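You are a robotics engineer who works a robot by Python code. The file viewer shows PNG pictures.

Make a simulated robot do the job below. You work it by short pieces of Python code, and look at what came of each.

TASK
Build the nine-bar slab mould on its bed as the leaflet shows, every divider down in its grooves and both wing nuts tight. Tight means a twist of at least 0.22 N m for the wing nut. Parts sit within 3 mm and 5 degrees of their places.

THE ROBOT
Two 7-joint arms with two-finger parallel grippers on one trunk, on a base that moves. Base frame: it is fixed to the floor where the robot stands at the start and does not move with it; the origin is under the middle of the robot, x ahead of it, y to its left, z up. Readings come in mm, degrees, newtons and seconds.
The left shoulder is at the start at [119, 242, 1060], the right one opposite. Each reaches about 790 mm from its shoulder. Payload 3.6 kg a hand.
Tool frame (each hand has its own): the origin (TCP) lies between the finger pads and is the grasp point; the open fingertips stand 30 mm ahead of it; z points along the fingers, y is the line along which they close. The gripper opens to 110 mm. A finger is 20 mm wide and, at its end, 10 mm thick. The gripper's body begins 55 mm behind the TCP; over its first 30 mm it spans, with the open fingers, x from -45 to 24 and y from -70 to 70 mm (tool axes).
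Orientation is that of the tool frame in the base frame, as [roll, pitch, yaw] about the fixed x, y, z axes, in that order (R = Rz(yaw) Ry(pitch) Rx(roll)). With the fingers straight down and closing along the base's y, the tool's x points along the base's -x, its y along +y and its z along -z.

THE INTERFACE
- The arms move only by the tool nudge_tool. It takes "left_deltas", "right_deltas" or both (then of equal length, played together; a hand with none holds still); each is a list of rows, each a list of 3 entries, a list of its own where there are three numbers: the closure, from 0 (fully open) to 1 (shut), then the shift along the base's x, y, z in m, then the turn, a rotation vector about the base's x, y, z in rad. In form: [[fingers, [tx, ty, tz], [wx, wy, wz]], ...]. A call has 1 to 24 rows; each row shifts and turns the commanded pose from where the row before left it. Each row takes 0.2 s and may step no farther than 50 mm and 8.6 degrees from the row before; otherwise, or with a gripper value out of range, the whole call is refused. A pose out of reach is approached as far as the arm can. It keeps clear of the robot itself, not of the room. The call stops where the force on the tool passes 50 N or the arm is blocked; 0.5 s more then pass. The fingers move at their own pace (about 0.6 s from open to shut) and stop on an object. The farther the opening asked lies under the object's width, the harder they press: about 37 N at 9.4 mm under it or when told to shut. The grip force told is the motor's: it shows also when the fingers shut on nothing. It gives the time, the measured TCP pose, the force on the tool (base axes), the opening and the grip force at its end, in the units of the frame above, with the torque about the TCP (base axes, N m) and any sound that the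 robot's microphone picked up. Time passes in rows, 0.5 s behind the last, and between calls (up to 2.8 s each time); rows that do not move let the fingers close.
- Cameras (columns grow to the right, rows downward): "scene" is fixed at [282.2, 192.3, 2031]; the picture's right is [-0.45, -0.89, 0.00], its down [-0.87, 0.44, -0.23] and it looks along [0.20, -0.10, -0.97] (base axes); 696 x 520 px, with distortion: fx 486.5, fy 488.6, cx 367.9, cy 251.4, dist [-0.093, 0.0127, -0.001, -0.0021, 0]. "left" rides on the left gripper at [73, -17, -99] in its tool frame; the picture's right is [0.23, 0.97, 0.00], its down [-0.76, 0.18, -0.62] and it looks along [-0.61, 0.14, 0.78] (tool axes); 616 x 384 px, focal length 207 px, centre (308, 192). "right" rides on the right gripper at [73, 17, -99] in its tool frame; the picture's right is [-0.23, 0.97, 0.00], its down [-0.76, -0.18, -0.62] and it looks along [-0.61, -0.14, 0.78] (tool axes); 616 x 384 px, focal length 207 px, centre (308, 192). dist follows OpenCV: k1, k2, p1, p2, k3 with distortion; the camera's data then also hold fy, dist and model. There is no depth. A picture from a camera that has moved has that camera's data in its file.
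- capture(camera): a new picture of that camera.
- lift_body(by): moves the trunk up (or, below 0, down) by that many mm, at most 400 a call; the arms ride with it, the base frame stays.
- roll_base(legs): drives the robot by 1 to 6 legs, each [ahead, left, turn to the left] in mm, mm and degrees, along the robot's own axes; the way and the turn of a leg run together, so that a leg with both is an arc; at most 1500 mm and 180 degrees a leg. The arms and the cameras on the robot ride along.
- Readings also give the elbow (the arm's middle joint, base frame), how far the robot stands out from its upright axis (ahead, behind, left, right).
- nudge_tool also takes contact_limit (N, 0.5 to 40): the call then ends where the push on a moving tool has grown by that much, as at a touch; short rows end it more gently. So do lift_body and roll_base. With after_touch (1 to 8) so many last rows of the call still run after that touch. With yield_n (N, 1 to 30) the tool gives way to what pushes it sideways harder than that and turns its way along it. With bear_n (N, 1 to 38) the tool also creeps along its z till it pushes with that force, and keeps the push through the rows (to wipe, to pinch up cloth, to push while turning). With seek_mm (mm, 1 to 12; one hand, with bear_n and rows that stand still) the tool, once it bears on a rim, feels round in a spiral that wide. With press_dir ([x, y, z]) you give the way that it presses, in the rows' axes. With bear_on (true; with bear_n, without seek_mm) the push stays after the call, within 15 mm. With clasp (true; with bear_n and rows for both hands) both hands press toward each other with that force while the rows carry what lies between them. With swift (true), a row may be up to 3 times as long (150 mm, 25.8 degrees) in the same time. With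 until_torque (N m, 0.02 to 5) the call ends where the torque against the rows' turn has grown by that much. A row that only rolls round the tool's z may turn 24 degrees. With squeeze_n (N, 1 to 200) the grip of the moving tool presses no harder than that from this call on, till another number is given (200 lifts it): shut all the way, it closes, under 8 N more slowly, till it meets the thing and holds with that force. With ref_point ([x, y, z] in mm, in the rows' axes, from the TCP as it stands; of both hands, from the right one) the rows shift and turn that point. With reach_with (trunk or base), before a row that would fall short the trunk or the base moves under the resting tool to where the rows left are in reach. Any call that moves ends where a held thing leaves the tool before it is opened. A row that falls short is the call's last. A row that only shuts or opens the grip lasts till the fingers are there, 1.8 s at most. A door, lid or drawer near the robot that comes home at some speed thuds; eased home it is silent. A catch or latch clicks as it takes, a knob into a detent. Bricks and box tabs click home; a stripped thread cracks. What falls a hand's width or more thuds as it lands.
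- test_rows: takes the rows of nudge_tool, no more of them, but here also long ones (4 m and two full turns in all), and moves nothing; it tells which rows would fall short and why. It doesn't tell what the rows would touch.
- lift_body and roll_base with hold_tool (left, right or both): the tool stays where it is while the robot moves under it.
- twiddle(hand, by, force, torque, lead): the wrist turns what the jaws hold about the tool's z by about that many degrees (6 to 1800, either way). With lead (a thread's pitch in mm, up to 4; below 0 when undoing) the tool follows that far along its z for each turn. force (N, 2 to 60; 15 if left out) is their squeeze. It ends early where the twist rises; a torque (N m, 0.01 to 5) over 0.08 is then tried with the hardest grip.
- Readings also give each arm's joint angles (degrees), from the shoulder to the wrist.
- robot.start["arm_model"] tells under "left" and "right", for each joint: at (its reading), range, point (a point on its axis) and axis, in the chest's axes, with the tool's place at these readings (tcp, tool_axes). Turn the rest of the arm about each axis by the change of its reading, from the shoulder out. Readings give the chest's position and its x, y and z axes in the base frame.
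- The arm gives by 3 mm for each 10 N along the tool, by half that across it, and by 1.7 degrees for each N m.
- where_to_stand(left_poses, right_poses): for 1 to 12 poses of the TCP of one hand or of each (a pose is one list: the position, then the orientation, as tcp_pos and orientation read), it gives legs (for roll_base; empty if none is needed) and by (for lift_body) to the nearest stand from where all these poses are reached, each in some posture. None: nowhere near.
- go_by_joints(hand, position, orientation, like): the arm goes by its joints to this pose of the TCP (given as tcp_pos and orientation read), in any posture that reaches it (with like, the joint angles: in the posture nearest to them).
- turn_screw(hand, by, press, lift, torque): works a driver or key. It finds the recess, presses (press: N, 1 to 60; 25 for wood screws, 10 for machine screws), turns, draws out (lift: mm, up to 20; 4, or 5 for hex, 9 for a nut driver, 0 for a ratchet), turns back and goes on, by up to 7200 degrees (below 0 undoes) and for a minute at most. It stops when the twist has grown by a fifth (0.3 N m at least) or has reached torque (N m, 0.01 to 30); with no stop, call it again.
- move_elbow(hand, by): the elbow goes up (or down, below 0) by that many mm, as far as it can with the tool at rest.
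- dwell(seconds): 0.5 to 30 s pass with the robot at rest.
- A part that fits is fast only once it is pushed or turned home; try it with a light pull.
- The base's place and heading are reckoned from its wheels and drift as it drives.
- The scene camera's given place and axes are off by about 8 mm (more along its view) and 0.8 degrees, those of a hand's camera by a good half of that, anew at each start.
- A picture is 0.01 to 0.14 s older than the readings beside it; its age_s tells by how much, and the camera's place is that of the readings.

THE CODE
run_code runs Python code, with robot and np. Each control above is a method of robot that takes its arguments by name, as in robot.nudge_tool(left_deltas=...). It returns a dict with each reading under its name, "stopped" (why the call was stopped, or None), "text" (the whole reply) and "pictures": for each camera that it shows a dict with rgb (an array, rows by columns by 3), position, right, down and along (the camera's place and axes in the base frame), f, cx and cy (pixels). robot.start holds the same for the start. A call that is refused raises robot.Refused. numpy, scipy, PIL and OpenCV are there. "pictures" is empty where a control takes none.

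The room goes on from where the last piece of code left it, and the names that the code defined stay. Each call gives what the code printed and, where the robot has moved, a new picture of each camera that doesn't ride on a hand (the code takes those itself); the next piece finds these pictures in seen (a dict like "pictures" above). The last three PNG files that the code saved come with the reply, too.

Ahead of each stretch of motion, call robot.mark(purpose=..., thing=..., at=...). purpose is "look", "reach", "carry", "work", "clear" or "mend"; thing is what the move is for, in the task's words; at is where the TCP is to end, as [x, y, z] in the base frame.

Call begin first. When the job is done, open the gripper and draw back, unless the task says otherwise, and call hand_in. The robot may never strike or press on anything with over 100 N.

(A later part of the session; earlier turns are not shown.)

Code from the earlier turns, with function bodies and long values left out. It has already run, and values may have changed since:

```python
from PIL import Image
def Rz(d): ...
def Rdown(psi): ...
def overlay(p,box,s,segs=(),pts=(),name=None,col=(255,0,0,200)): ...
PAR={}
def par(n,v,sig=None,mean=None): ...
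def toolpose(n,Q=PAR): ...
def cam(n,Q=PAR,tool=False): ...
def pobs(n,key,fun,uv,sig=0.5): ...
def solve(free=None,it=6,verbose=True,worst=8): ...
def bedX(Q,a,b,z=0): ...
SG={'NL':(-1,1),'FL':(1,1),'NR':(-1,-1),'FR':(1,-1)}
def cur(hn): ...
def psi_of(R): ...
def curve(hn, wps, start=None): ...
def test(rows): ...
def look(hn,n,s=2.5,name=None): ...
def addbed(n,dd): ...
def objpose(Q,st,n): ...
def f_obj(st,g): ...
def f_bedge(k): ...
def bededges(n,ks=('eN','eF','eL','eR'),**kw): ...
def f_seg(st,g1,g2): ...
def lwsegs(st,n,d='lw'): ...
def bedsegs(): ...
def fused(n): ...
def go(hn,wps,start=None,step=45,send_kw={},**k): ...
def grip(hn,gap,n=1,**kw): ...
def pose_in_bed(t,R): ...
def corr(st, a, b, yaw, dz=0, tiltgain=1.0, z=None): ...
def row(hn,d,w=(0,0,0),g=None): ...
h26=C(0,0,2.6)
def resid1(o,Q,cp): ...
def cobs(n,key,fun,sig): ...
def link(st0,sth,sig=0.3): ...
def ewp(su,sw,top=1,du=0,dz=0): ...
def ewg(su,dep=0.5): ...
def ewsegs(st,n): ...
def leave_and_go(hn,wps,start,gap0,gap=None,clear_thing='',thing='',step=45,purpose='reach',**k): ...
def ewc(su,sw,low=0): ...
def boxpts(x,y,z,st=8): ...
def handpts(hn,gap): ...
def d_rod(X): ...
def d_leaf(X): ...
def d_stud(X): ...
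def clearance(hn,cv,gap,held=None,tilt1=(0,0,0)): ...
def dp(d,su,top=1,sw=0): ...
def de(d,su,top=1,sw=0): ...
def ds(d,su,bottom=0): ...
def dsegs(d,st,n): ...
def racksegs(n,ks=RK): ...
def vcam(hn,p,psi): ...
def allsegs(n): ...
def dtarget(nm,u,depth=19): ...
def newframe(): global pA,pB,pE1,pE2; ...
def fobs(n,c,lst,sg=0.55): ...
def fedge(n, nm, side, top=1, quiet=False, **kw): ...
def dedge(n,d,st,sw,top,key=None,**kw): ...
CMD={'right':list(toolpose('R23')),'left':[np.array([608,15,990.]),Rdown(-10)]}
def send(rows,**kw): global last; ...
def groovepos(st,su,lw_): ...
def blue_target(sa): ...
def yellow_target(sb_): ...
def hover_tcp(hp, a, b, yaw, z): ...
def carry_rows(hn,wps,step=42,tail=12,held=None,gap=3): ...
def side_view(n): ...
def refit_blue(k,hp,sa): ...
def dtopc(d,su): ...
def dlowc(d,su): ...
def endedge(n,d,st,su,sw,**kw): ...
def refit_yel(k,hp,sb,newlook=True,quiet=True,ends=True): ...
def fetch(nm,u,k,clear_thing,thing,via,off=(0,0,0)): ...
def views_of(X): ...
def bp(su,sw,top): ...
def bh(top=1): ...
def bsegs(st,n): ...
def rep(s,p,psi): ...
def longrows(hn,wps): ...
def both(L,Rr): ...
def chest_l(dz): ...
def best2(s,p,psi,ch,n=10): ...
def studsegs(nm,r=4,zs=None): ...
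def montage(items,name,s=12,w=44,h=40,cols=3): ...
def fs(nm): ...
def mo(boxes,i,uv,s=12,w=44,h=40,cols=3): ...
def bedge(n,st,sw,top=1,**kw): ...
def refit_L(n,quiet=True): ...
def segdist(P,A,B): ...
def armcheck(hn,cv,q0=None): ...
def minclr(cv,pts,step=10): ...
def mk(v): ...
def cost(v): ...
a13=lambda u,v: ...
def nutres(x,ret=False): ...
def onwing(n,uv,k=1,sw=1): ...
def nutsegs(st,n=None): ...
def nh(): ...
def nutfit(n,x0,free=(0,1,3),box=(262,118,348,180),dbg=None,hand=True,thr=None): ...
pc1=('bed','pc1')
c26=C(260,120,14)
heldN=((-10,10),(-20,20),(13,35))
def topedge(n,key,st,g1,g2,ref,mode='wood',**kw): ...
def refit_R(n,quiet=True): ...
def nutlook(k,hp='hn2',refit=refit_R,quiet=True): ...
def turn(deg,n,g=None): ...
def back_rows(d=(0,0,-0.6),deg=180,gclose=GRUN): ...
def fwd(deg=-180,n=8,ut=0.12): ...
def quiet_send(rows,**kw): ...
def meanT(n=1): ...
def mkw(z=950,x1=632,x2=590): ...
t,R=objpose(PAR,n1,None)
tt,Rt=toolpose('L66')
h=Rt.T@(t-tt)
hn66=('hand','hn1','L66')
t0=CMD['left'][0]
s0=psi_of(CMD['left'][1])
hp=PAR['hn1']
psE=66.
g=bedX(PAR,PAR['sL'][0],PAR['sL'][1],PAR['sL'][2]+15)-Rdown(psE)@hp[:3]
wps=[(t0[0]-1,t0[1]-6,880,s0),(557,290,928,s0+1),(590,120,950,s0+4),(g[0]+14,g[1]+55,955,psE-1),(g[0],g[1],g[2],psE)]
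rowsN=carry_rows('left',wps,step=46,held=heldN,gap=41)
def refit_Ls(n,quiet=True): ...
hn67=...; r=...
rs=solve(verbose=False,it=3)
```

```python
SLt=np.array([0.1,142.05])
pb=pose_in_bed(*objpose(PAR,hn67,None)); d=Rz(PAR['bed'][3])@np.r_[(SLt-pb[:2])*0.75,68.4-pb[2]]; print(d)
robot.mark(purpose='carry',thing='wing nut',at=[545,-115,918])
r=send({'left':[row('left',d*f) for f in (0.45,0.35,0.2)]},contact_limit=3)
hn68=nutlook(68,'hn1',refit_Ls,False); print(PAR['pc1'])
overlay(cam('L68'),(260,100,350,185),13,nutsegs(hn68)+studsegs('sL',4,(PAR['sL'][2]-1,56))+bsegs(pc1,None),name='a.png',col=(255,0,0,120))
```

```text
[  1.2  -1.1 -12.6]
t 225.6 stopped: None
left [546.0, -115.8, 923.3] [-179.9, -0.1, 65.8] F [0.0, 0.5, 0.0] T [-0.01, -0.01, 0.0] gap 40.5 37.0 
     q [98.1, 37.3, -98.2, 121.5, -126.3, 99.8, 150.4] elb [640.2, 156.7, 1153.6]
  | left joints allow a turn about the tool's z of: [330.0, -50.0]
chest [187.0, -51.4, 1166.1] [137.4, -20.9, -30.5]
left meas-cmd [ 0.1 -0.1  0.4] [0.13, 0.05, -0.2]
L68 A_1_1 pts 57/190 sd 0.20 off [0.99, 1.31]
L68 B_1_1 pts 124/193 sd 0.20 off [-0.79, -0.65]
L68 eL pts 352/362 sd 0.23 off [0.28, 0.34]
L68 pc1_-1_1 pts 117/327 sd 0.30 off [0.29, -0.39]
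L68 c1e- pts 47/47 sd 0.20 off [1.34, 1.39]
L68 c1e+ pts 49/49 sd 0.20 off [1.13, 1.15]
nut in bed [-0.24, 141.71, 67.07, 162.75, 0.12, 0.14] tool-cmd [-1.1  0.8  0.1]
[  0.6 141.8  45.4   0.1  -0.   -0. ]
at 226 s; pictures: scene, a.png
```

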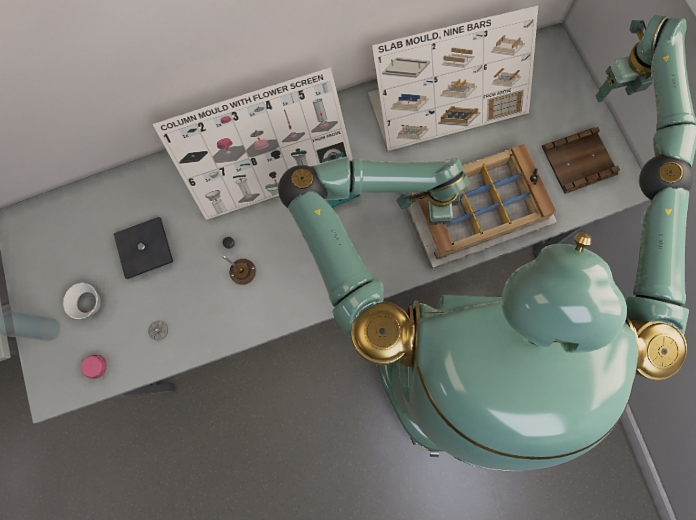

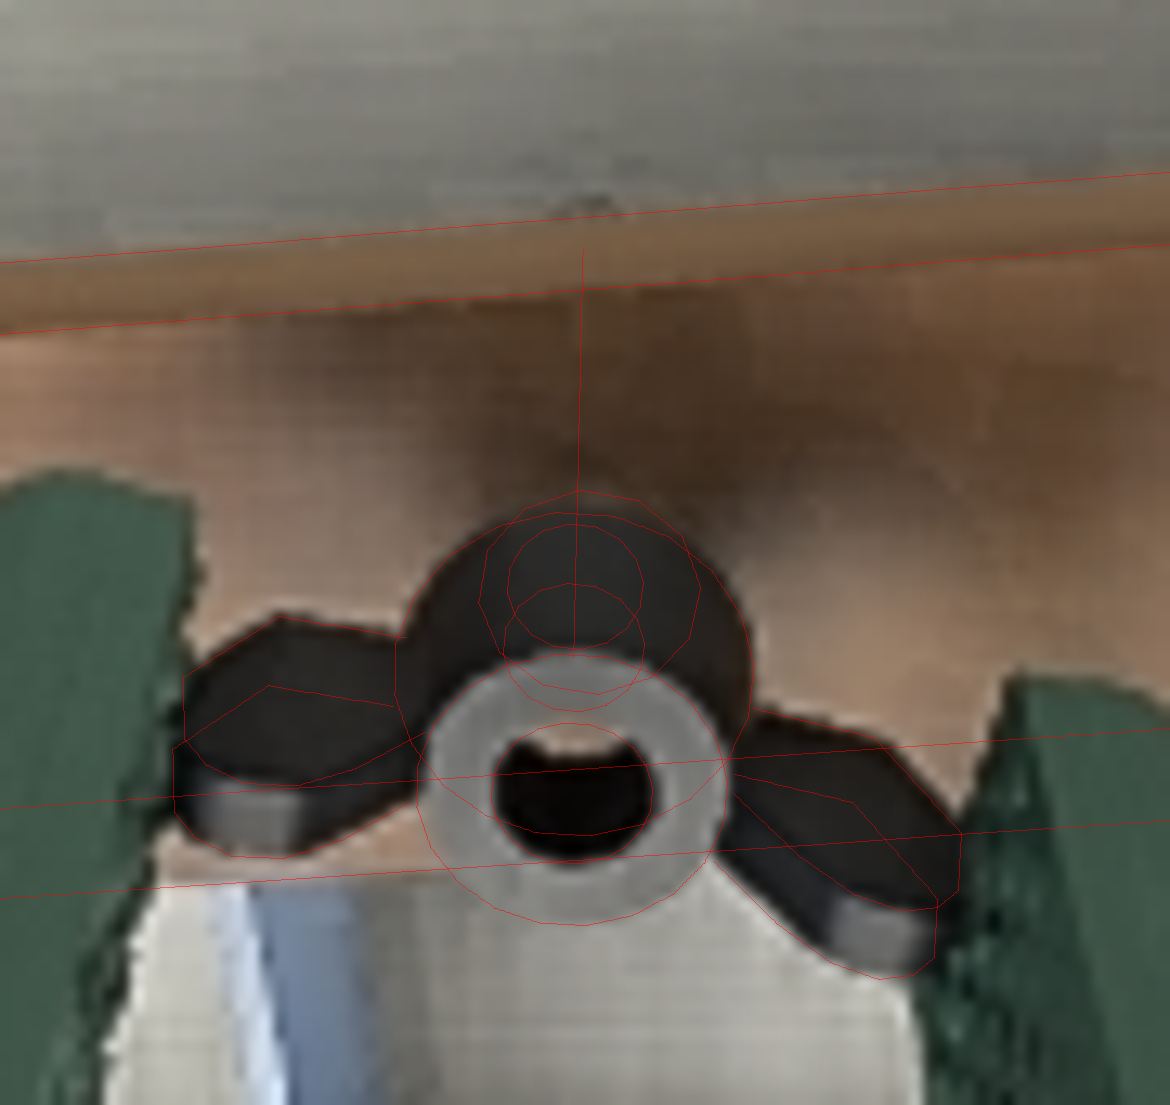

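```python
pb=pose_in_bed(*objpose(PAR,hn68,None)); d=Rz(PAR['bed'][3])@np.r_[(SLt-pb[:2])*0.9,-1]; print(d)
r=send({'left':[row('left',d)]+[row('left',[0,0,-1])]*8},contact_limit=3)
hn69=nutlook(69,'hn1',refit_Ls)
overlay(cam('L69'),(260,100,350,185),13,nutsegs(hn69)+studsegs('sL',4,(PAR['sL'][2]-1,56))+bsegs(pc1,None),name='a.png',col=(255,0,0,120))
```

```text
[ 0.3  0.3 -1. ]
t 227.8 stopped: stopped in row 9 (left hand): the force on the tool changed by as much as was asked; the commanded pose now lies on the row's line, as far along as the tool got
left [545.1, -114.4, 917.6] [-179.8, -0.1, 65.8] F [-1.8, 0.7, 2.0] T [0.02, 0.01, 0.01] gap 40.5 37.4 
     q [97.5, 37.2, -98.4, 121.2, -126.9, 99.4, 150.5] elb [641.6, 154.9, 1149.2]
  | left joints allow a turn about the tool's z of: [330.0, -50.0]
  | stopped in row 9 (left hand): the force on the tool changed by as much as was asked; the commanded pose now lies on the row's line, as far along as the tool got
chest [186.7, -51.2, 1166.1] [137.4, -20.9, -30.5]
left meas-cmd [-1.2  1.   0. ] [0.17, 0.14, -0.2]
nut in bed [0.01, 141.65, 62.21, 162.74, 0.14, 0.17] tool-cmd [-1.2  0.4  0.5]
at 228 s; pictures: scene, a.png
```

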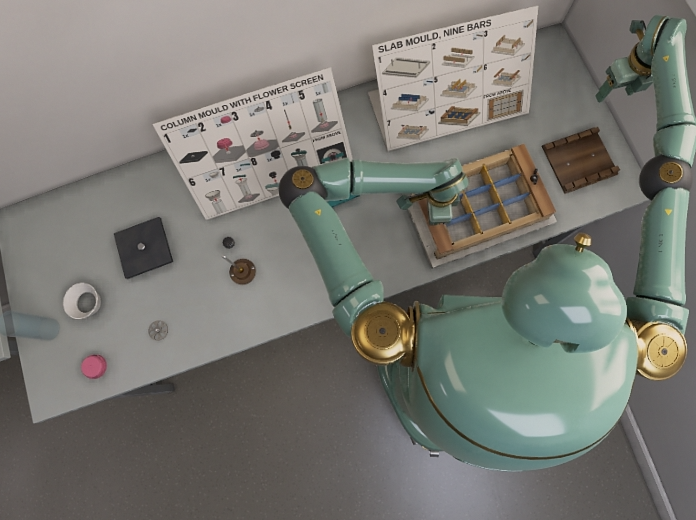

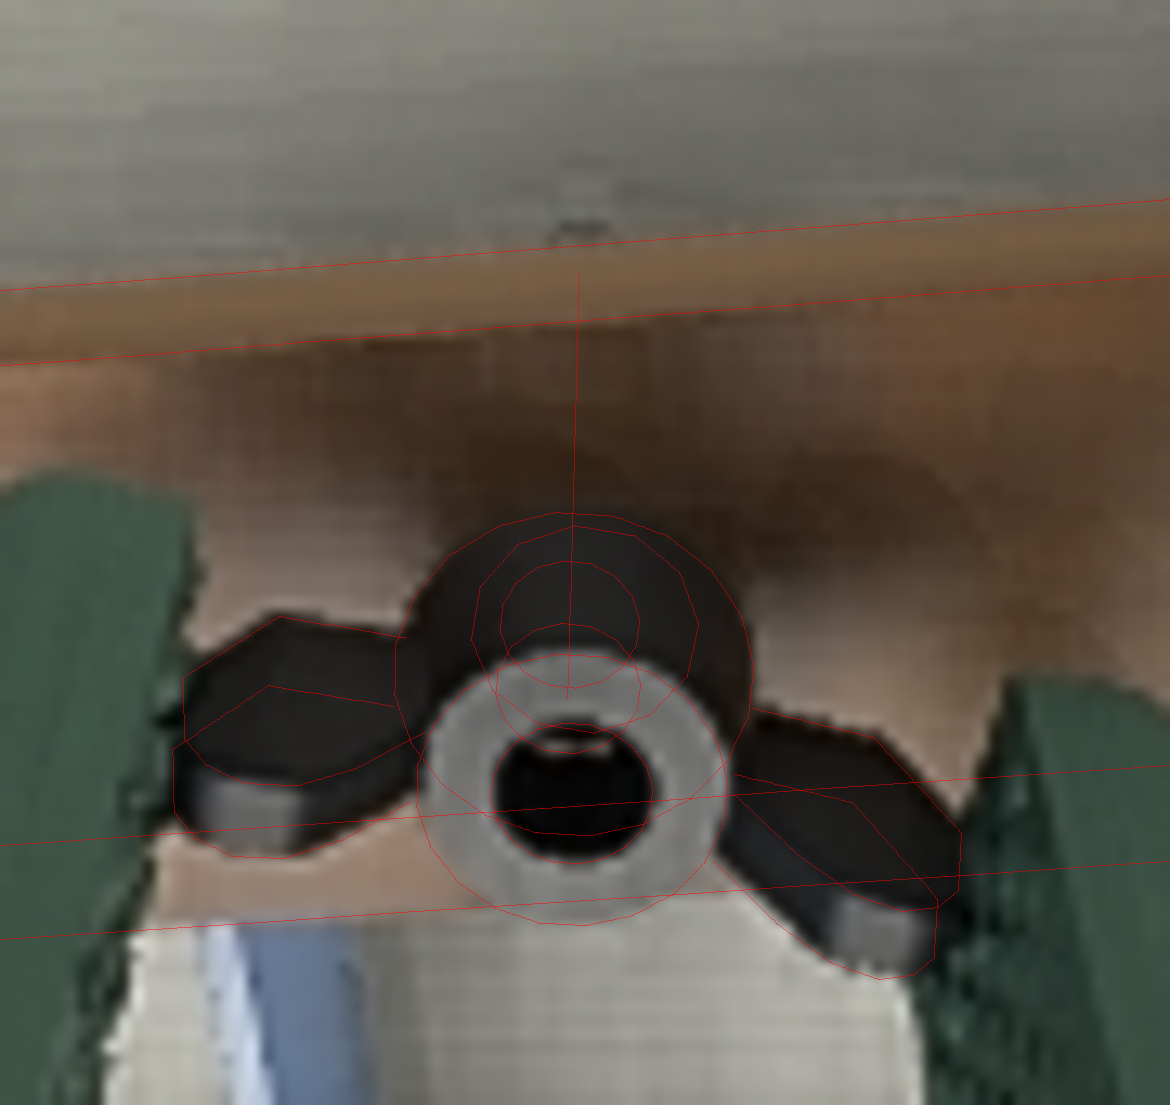

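```python
rows=[row('left',[-0.2,0,0],[0,0,np.radians(-6)])]+turn(-294,14)
r=test({'left':rows})
if 'every row' in r['text']:
    robot.mark(purpose='work',thing='wing nut',at=[545,-115,913])
    r=send({'left':rows},bear_n=3,until_torque=0.15)
    hn70=nutlook(70,'hn1',refit_Ls,quiet=False)
    overlay(cam('L70'),(260,100,350,185),13,nutsegs(hn70)+studsegs('sL',4,(PAR['sL'][2]-1,56))+bsegs(pc1,None),name='a.png',col=(255,0,0,120))
    overlay(cam('L70'),(0,0,616,384),2.6,bsegs(pc1,None),name='b.png')
```

```text
15 rows: every row is in reach
t 231.6 stopped: None
left [545.5, -115.3, 916.6] [-179.7, 0.0, 125.8] F [-1.7, 1.0, 1.9] T [-0.05, 0.0, 0.06] gap 40.5 36.5 
     q [122.0, 28.7, -126.8, 121.4, -103.8, 68.6, -137.5] elb [627.2, 122.5, 1255.2]
  | left joints allow a turn about the tool's z of: [30.0, -350.0]
chest [186.7, -51.3, 1166.1] [137.4, -20.9, -30.5]
left meas-cmd [-0.6  0.1 -1. ] [-0.18, 0.24, -0.2]
L70 A_1_1 pts 311/311 sd 0.20 off [-0.46, -0.85]
L70 B_1_1 pts 16/214 sd 0.20 off [0.28, 0.22]
L70 eL pts 285/289 sd 0.25 off [-0.77, -0.53]
L70 pc1_-1_1 pts 121/361 sd 0.20 off [2.34, 1.91]
L70 c1e- pts 26/26 sd 0.20 off [-0.67, -0.68]
L70 c1e+ none
nut in bed [0.48, 141.84, 61.2, -137.23, -0.22, 0.16] tool-cmd [-1.1  0.7 -0.5]
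at 232 s; pictures: scene, a.png, b.png
```

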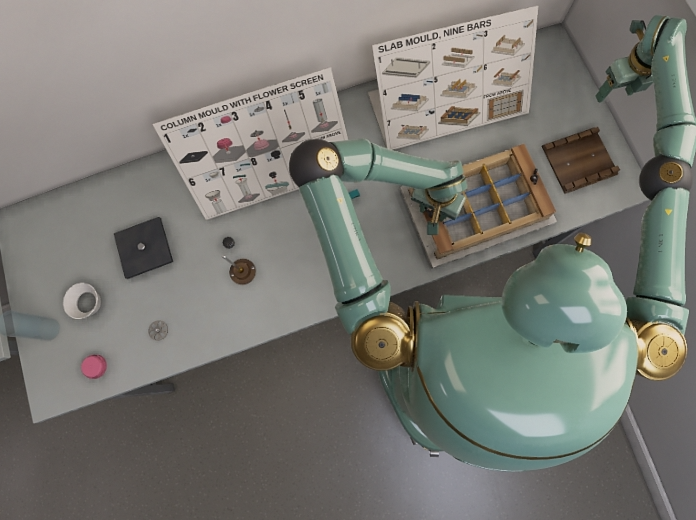

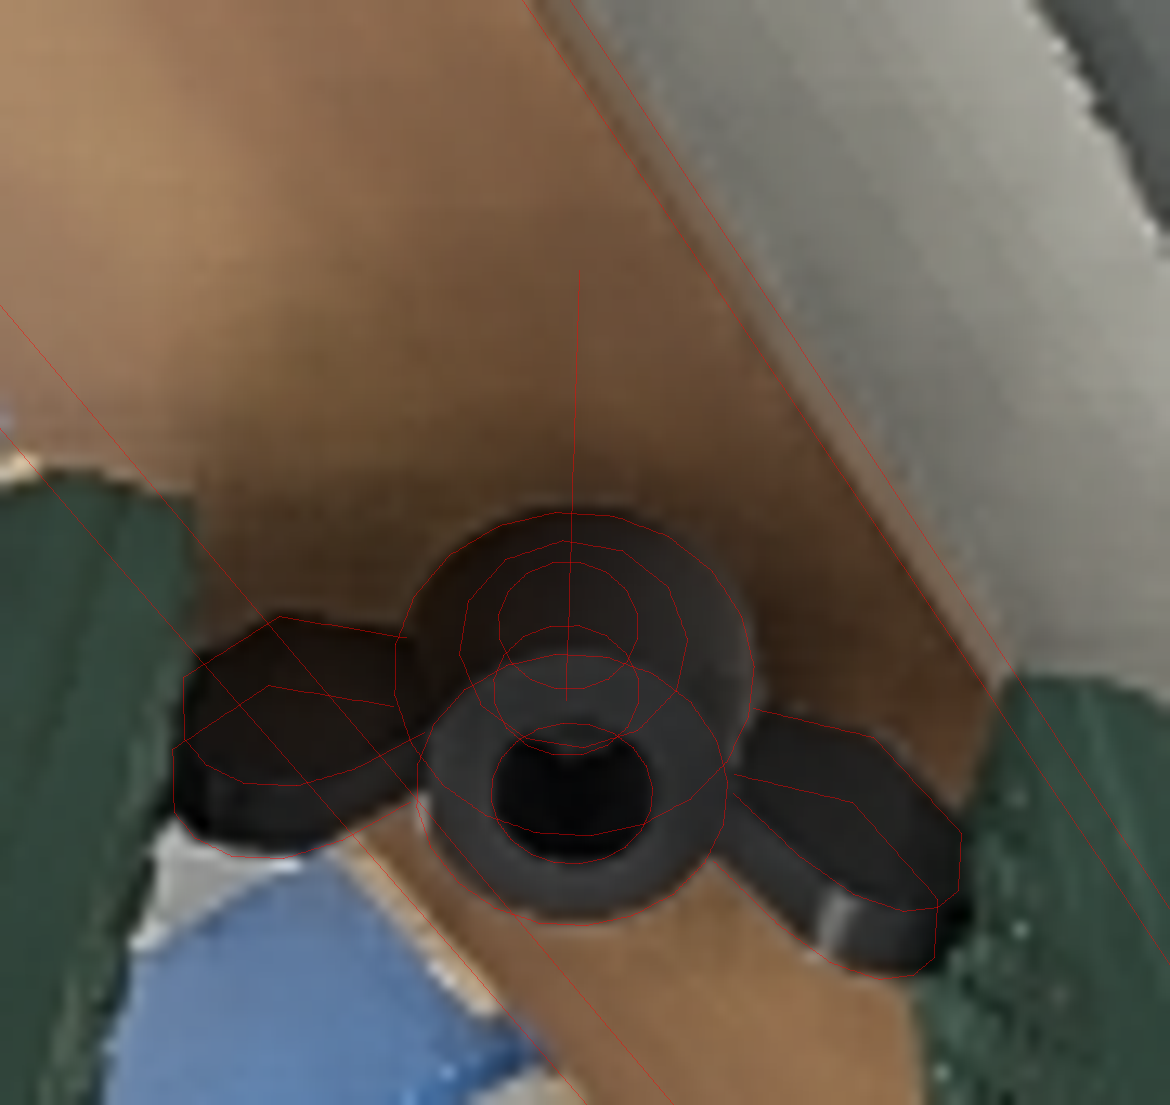

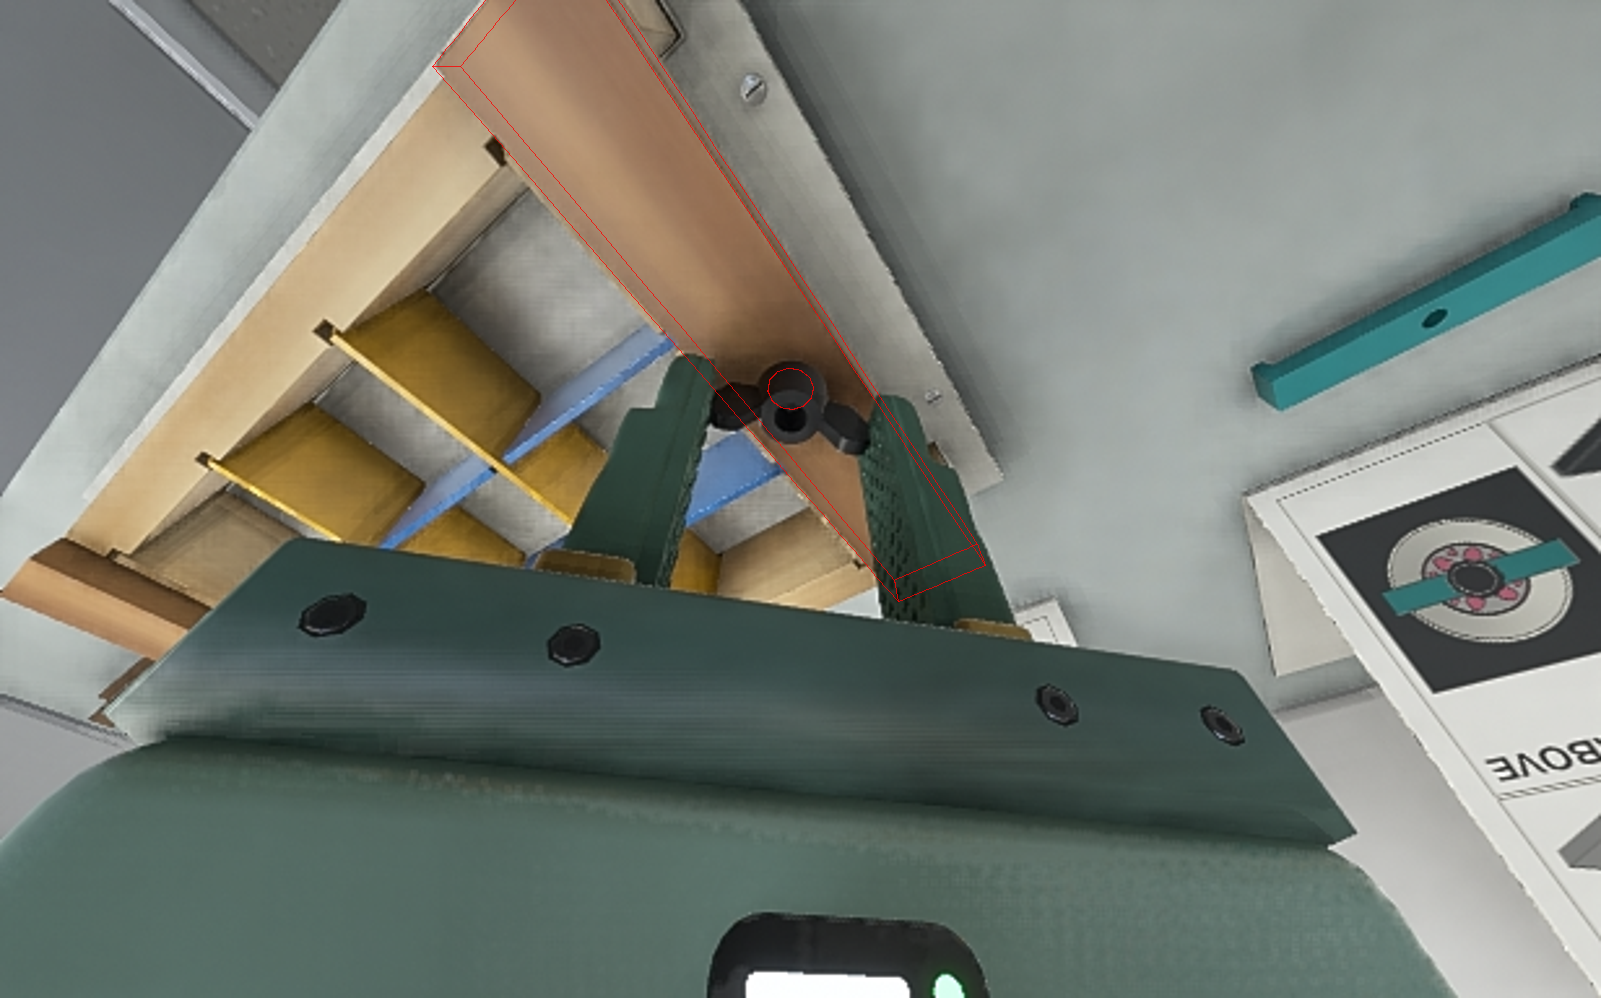

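```python
NT=300
for i in range(9):
    d=np.r_[-0.2,0.1,-0.3] if i==0 else np.r_[0,0,-0.65]
    r=quiet_send({'left':back_rows(d)})
    if r['stopped']: break
    p0=psi_of(CMD['left'][1])
    r=quiet_send({'left':turn(-180,8 if NT<1150 else 13)},until_torque=0.11)
    if r['stopped']:
        a=(p0-psi_of(cur('left')[1]))%360; NT+=a; print('turned',a); break
    NT+=180
    if abs(r['left_torque'][2])>0.11 or np.abs(r['left_force']).max()>12: break
print(NT)
hn71=nutlook(71,'hn1',refit_Ls)
overlay(cam('L71'),(260,100,350,185),13,nutsegs(hn71)+studsegs('sL',4,(PAR['sL'][2]-1,56))+bsegs(pc1,None),name='a.png',col=(255,0,0,120))
overlay(cam('L71'),(0,0,616,384),2.6,bsegs(pc1,None),name='b.png')
```

```text
t 235.1 [545.5, -115.6, 916.3] [-179.9, -0.1, -54.1] F [1.0, -0.3, -1.0] T [0.03, -0.01, -0.04] gap 40.9 18.4 q7 36.4 None []
t 237.1 [545.4, -114.9, 915.4] [180.0, -0.1, 125.8] F [0.9, 4.1, 2.4] T [0.01, 0.05, 0.03] gap 40.9 18.5 q7 -137.4 None []
t 241.1 [546.0, -115.6, 915.8] [180.0, 0.2, -54.0] F [-0.7, -0.8, -0.2] T [0.04, 0.01, 0.02] gap 40.9 18.5 q7 35.8 None []
t 243.1 [545.5, -115.0, 915.4] [-179.9, -0.4, 125.9] F [0.1, 2.7, -0.6] T [0.05, -0.04, 0.03] gap 40.9 18.1 q7 -137.9 None []
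t 246.2 [545.4, -115.0, 915.5] [-179.9, 0.1, -53.8] F [-0.3, 0.8, 0.0] T [-0.02, -0.02, -0.03] gap 40.9 18.3 q7 36.2 None []
t 248.2 [544.9, -116.4, 913.3] [-179.7, -0.3, 126.1] F [-2.0, 0.8, -0.2] T [0.03, 0.0, 0.02] gap 40.9 18.4 q7 -137.7 None []
t 251.4 [544.7, -116.4, 913.1] [180.0, -0.2, -53.8] F [0.6, 0.2, -0.9] T [0.07, -0.07, 0.02] gap 40.9 18.3 q7 36.7 None []
t 253.5 [544.2, -113.6, 913.7] [-179.8, -0.1, 125.6] F [-1.1, 1.0, 0.2] T [0.0, 0.09, 0.05] gap 40.9 18.8 q7 -137.4 None []
t 256.6 [545.0, -115.3, 912.5] [-179.8, -0.1, -53.7] F [0.7, -1.9, 0.9] T [0.0, -0.05, 0.01] gap 40.9 18.9 q7 37.2 None []
t 258.6 [544.3, -115.1, 911.7] [-179.8, -0.3, 126.0] F [-2.4, 1.8, -0.3] T [-0.01, 0.12, 0.01] gap 40.9 18.1 q7 -137.1 None []
t 261.8 [545.7, -115.8, 910.7] [-180.0, -0.1, -54.0] F [-0.8, -1.7, -0.1] T [0.0, 0.06, 0.03] gap 40.9 18.2 q7 36.3 None []
t 264.8 [545.1, -114.5, 910.3] [-179.7, -0.3, 125.9] F [-1.5, 2.3, -6.2] T [0.0, 0.03, 0.04] gap 40.9 18.3 q7 -137.3 None []
t 268.4 [545.9, -116.6, 910.7] [-179.9, -0.1, -53.9] F [1.9, 1.6, 0.8] T [0.01, -0.06, -0.03] gap 40.9 18.3 q7 36.5 None []
t 270.0 [544.4, -115.4, 910.7] [-179.8, 0.0, -114.8] F [1.5, 0.9, 0.0] T [0.03, -0.08, -0.09] gap 40.9 18.5 q7 -21.4 stopped in row 6 (left hand): the torque grew by the amount asked; the commanded pose is now the measured one []
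turned 60.800000000000075
1440.8000000000002
nut in bed [0.01, 141.46, 54.12, -17.81, -0.1, -0.19] tool-cmd [-1.5 -0.7 -0.7]
at 270 s; pictures: scene, a.png, b.png
```

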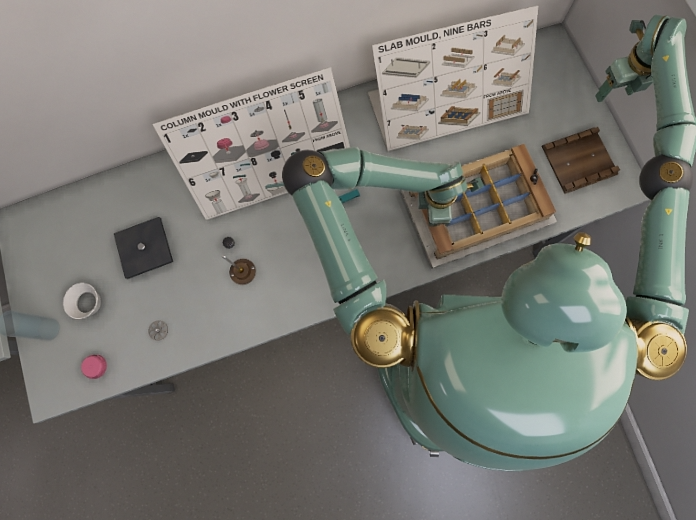

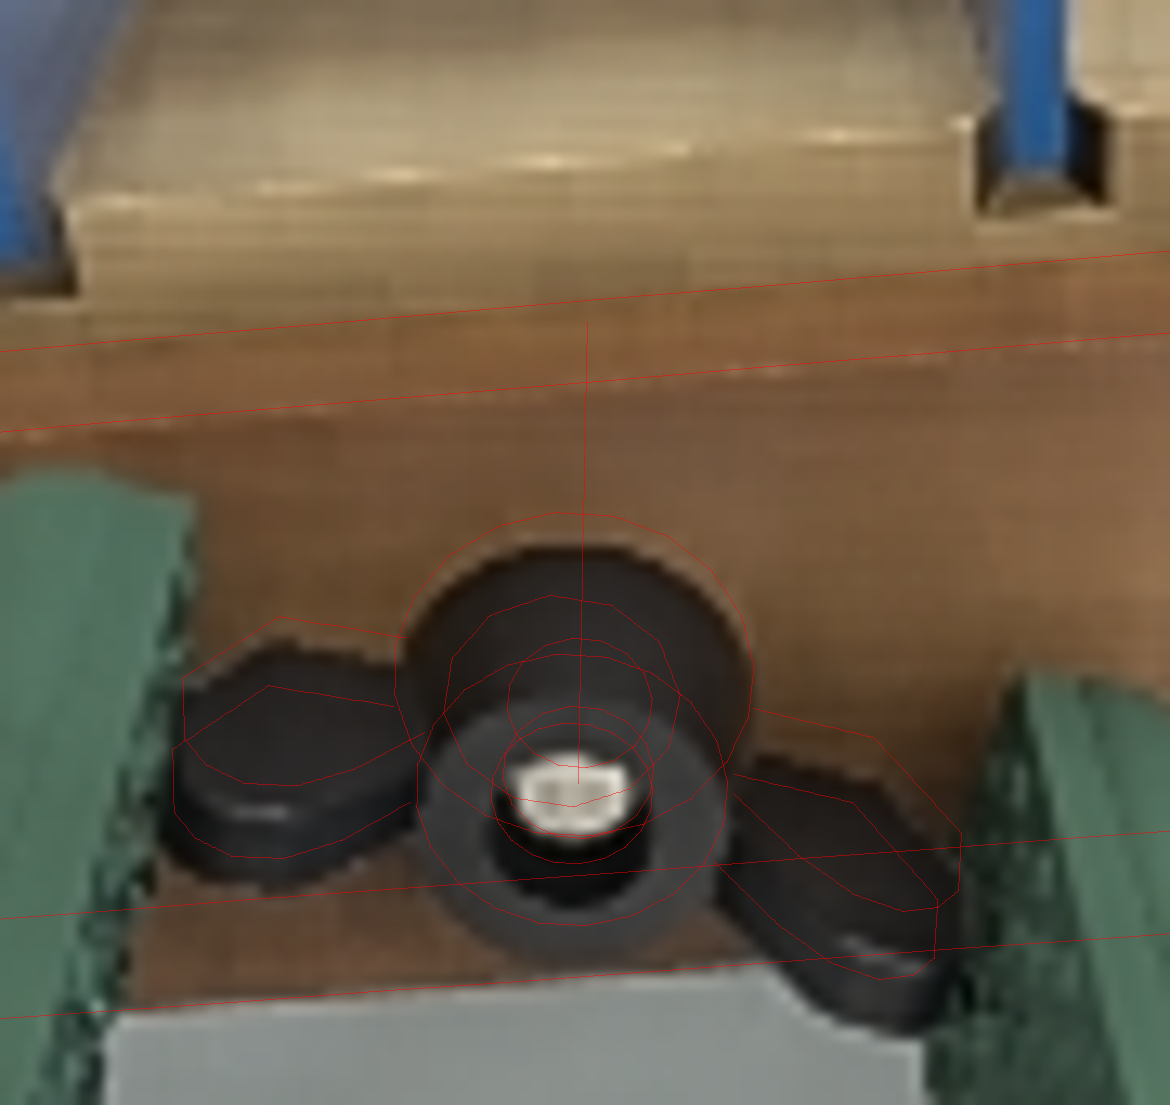

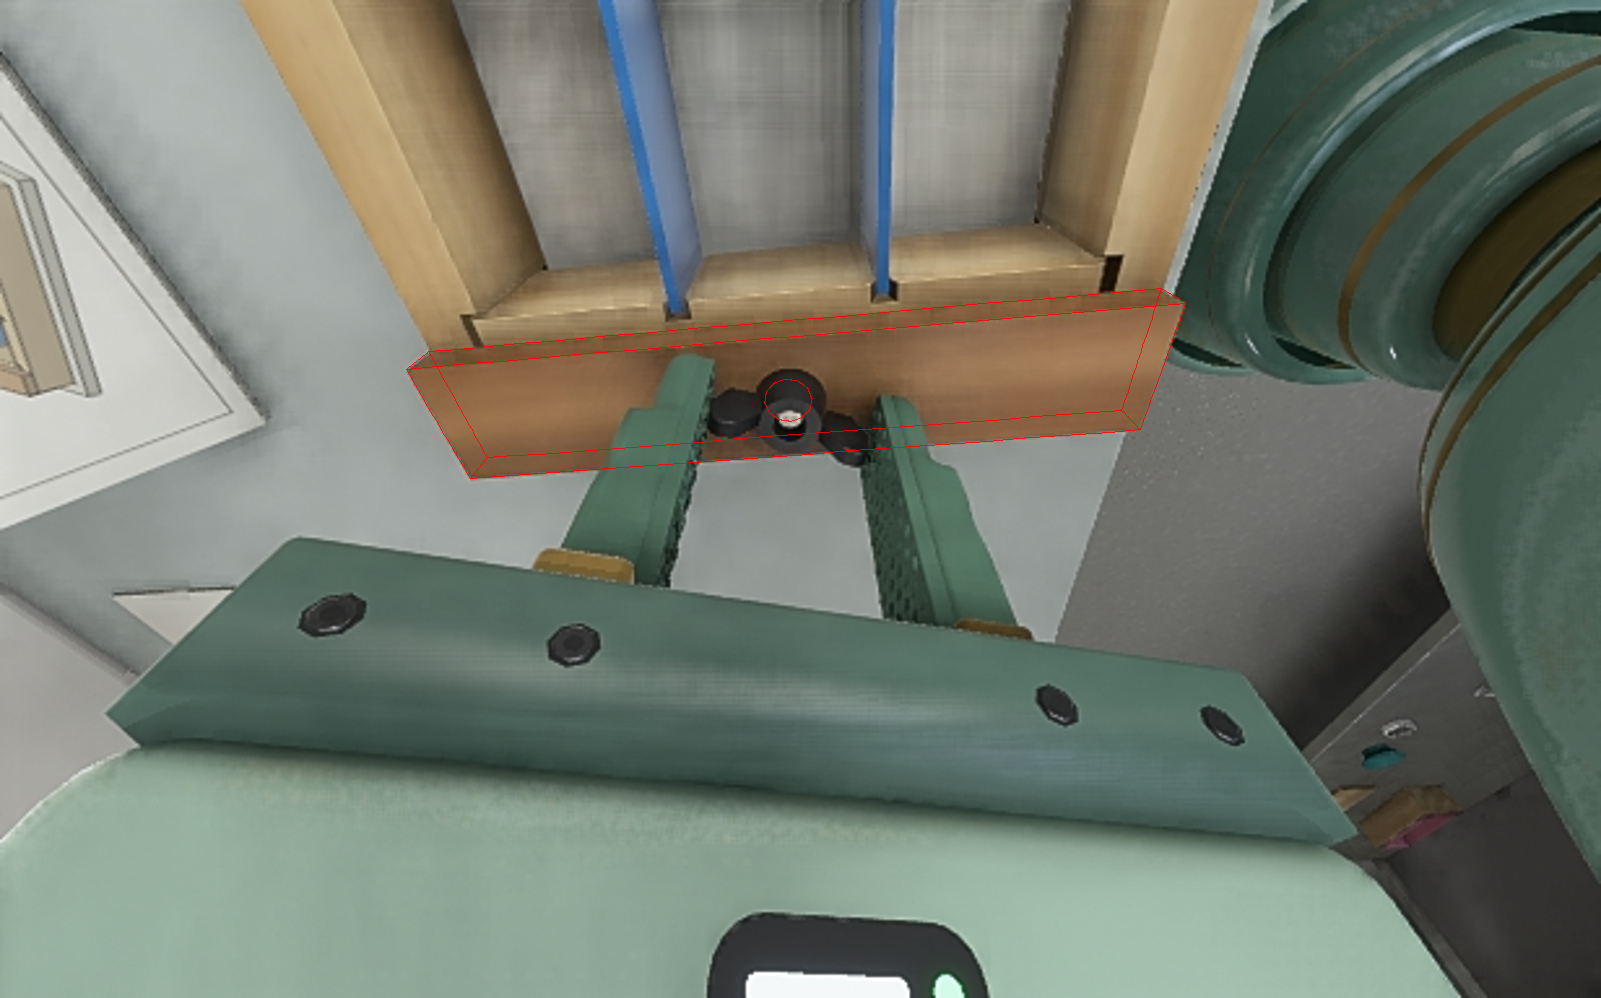

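```python
CMD['left'][0]=toolpose('L71')[0].copy()
r=quiet_send({'left':[row('left',[0,0,0],g=28)]+turn(-28,8,g=28)+[row('left',[0,0,0],g=28)]*2},until_torque=0.58)
print(r['text'][-350:])
```

```text
t 274.2 [543.9, -115.4, 910.7] [179.9, -0.1, -141.7] F [-1.2, 0.5, 2.1] T [0.25, 0.26, 0.16] gap 40.3 35.7 q7 -47.4 None []
[328.9, -456.3, 1207.2]
left joints allow a turn about the tool's z of: [130.0, -250.0]
trunk travel left (down, up): [-279.0, 484.0]
robot x, y, heading: [137.4, -20.9, -30.5]
stands out: [776.0, 292.0, 459.0, 356.0]
chest position: [188.3, -51.7, 1166.8]
chest axes: [[0.8485, -0.5021, -0.1672], [0.5093, 0.8606, 0.0001], [0.1439, -0.0852, 0.9859]]
at 274 s; pictures: scene
```

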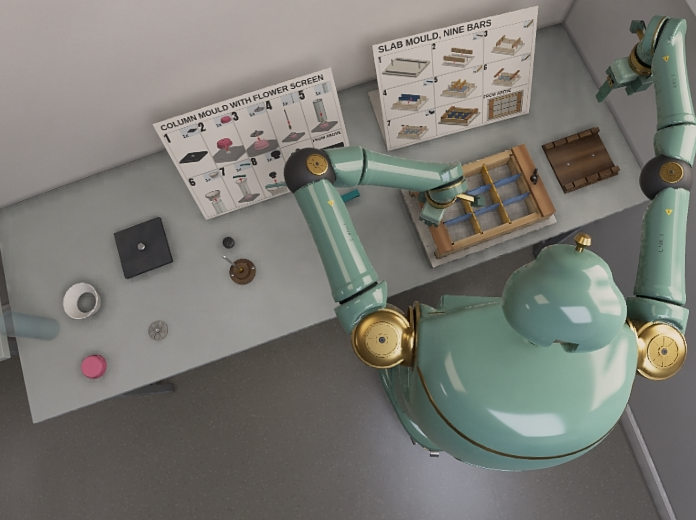

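```python
r=robot.dwell(seconds=0.5); last=r; print(r['left_force'],r['left_torque'],r['left_orientation'],psi_of(CMD['left'][1]))
hn72=nutlook(72,'hn1',refit_Ls,False)
overlay(cam('L72'),(260,100,350,185),13,nutsegs(hn72)+bsegs(pc1,None),name='a.png',col=(255,0,0,120))
overlay(cam('L72'),(0,0,616,384),2.6,bsegs(pc1,None),name='b.png')
```

```text
[-2.5, 1.2, 1.1] [-0.23, -0.17, 0.25] [179.9, 0.0, -141.8] -142.8
L72 A_1_1 pts 17/17 sd 0.20 off [-1.66, -1.7]
L72 B_1_1 pts 339/339 sd 0.20 off [0.35, 0.57]
L72 eL pts 42/313 sd 1.43 off [0.18, 0.15]
L72 pc1_-1_1 pts 10/402 sd 0.24 off [1.71, -0.04]
L72 c1e- pts 64/64 sd 0.21 off [-1.32, -1.23]
L72 c1e+ pts 28/42 sd 0.20 off [-0.1, -0.2]
nut in bed [-0.21, 141.7, 54.24, -44.9, 0.05, 0.08] tool-cmd [-0.3  0.3  0.1]
at 275 s; pictures: scene, a.png, b.png
```

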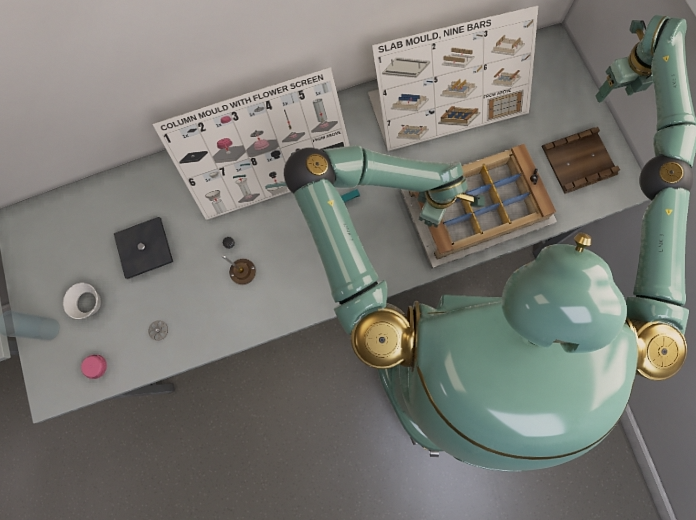

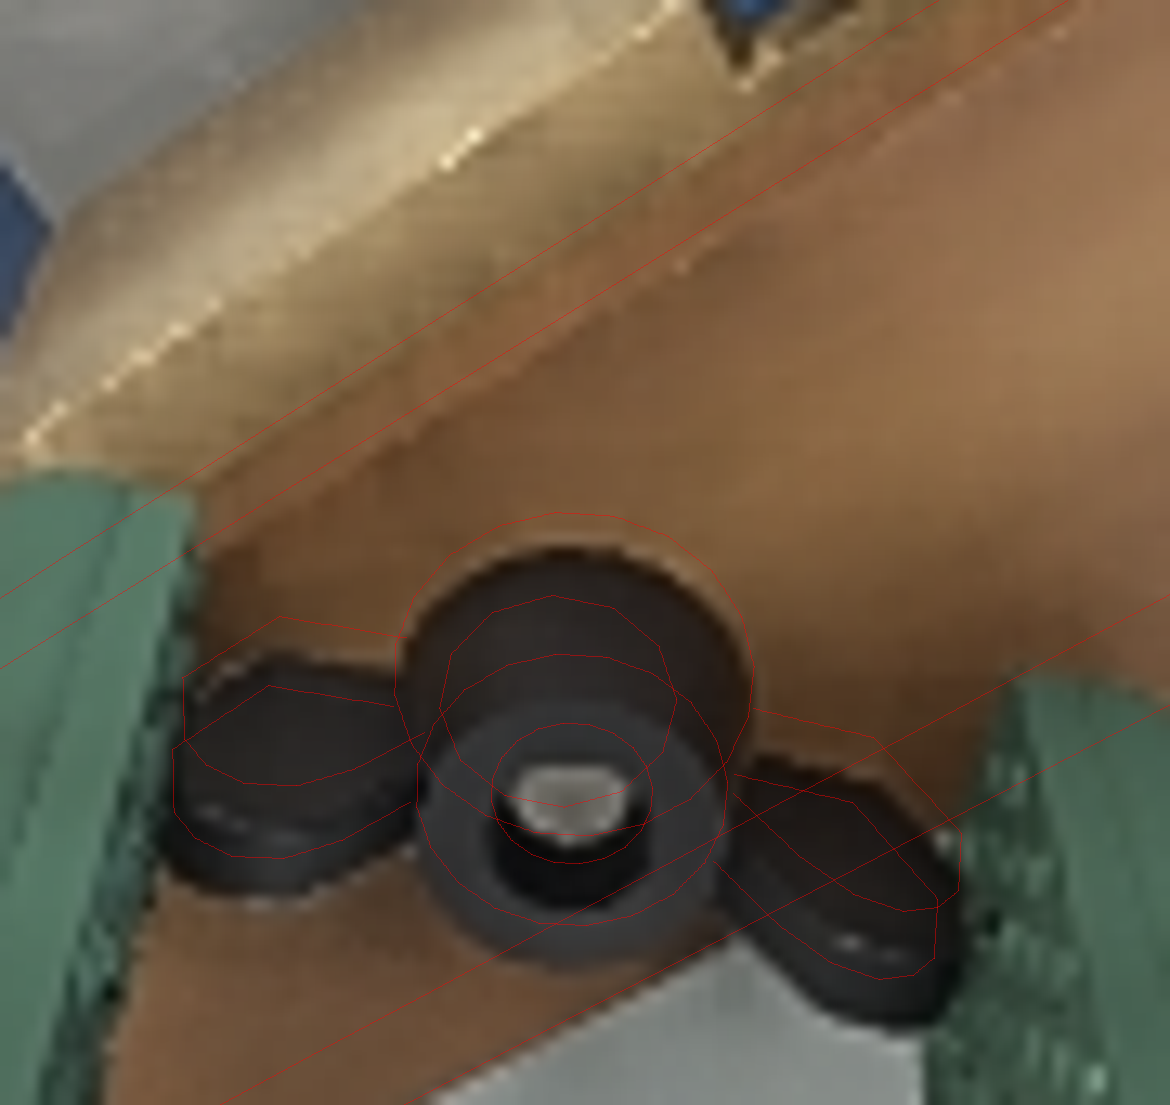

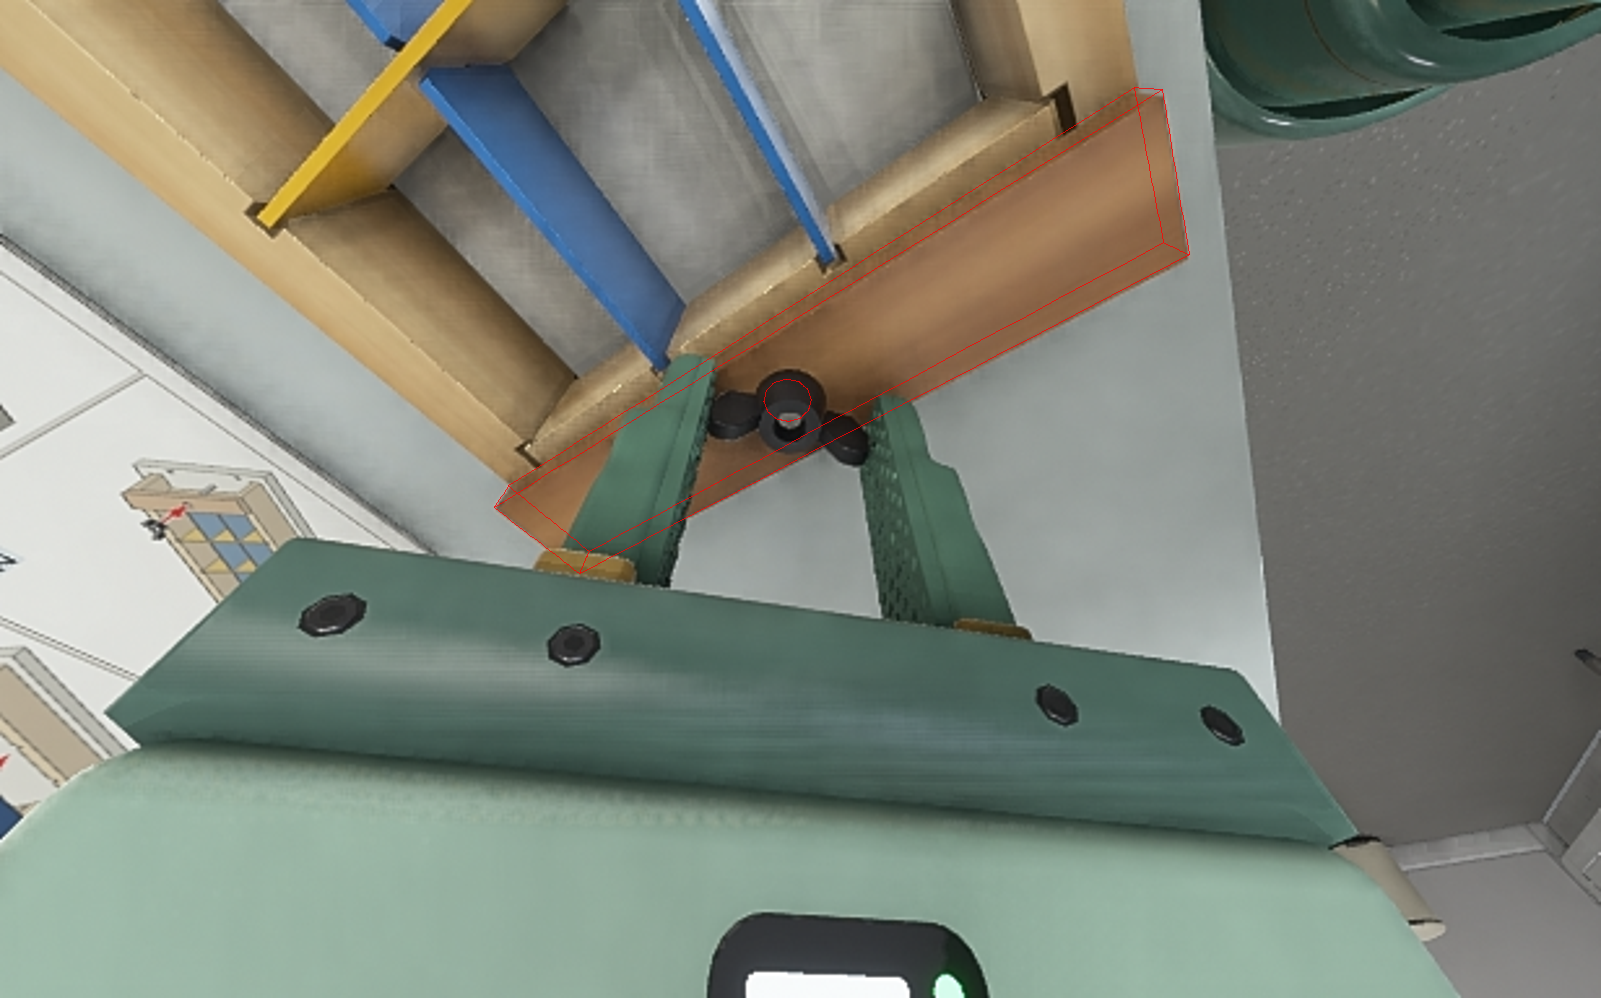

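```python
def readT(n=6):
    global last
    o=[]
    for i in range(n):
        r=robot.dwell(seconds=0.5); last=r; o.append(r['left_torque']+r['left_force']+[r['left_orientation'][2]])
    o=np.array(o); print(o.round(2).tolist()); print('mean Tz %.3f sd %.3f'%(o[:,2].mean(),o[:,2].std())); return o
o=readT(6)
```

```text
[[-0.18, -0.06, 0.35, -2.0, 1.3, -0.3, -141.9], [0.28, 0.27, 0.16, -1.6, 0.8, 1.3, -141.9], [0.2, 0.26, 0.0, -1.1, 0.9, 3.0, -141.9], [-0.25, -0.11, 0.27, -3.1, 0.7, 0.1, -142.1], [-0.06, -0.04, 0.25, -2.9, 0.5, 0.3, -142.1], [-0.05, -0.03, 0.3, -2.3, -0.7, 1.4, -142.1]]
mean Tz 0.222 sd 0.115
at 278 s; pictures: scene
```

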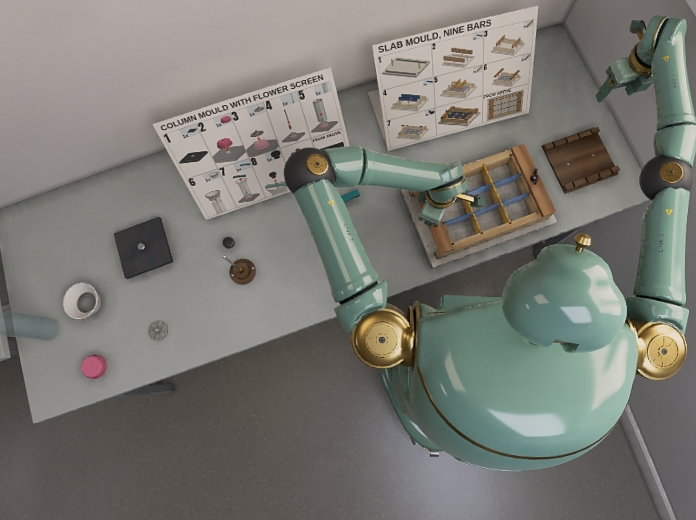

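```python
r=quiet_send({'left':[row('left',[0,0,0],g=35)]+turn(-5,3,g=35)},until_torque=0.4)
o=readT(5)
```

```text
t 279.3 [544.3, -115.1, 910.7] [179.9, 0.0, -146.6] F [1.3, -0.8, 2.2] T [0.12, 0.02, 0.19] gap 40.7 23.0 q7 -52.4 None []
[[0.16, 0.12, 0.17, 1.7, -0.3, 1.7, -146.8], [0.16, 0.09, 0.15, 1.8, -1.1, 2.1, -146.9], [0.05, -0.08, 0.18, 1.8, -0.8, 1.2, -146.9], [-0.21, -0.15, 0.13, 1.4, 0.0, 1.5, -146.9], [0.02, 0.03, 0.04, 2.0, 0.2, 1.6, -146.9]]
mean Tz 0.134 sd 0.050
at 282 s; pictures: scene
```

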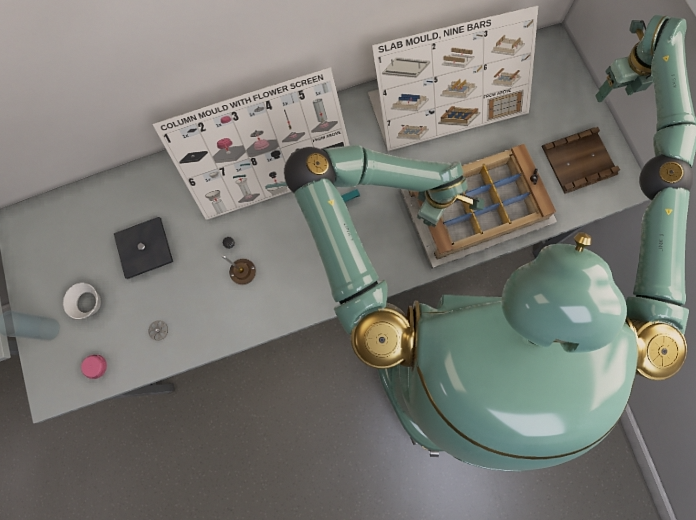

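```python
look('left','L73')
ims=[Image.fromarray(cam(n)['rgb']).crop((265,128,345,188)).resize((800,600),Image.BICUBIC).point(lambda v:int(255*(v/255)**0.7)) for n in ('L71','L72','L73','L62')]
M=Image.new('RGB',(1600,1200))
for i,im in enumerate(ims): M.paste(im,((i%2)*800,(i//2)*600))
M.save('a.png')
```

```text
at 282 s; pictures: a.png
```

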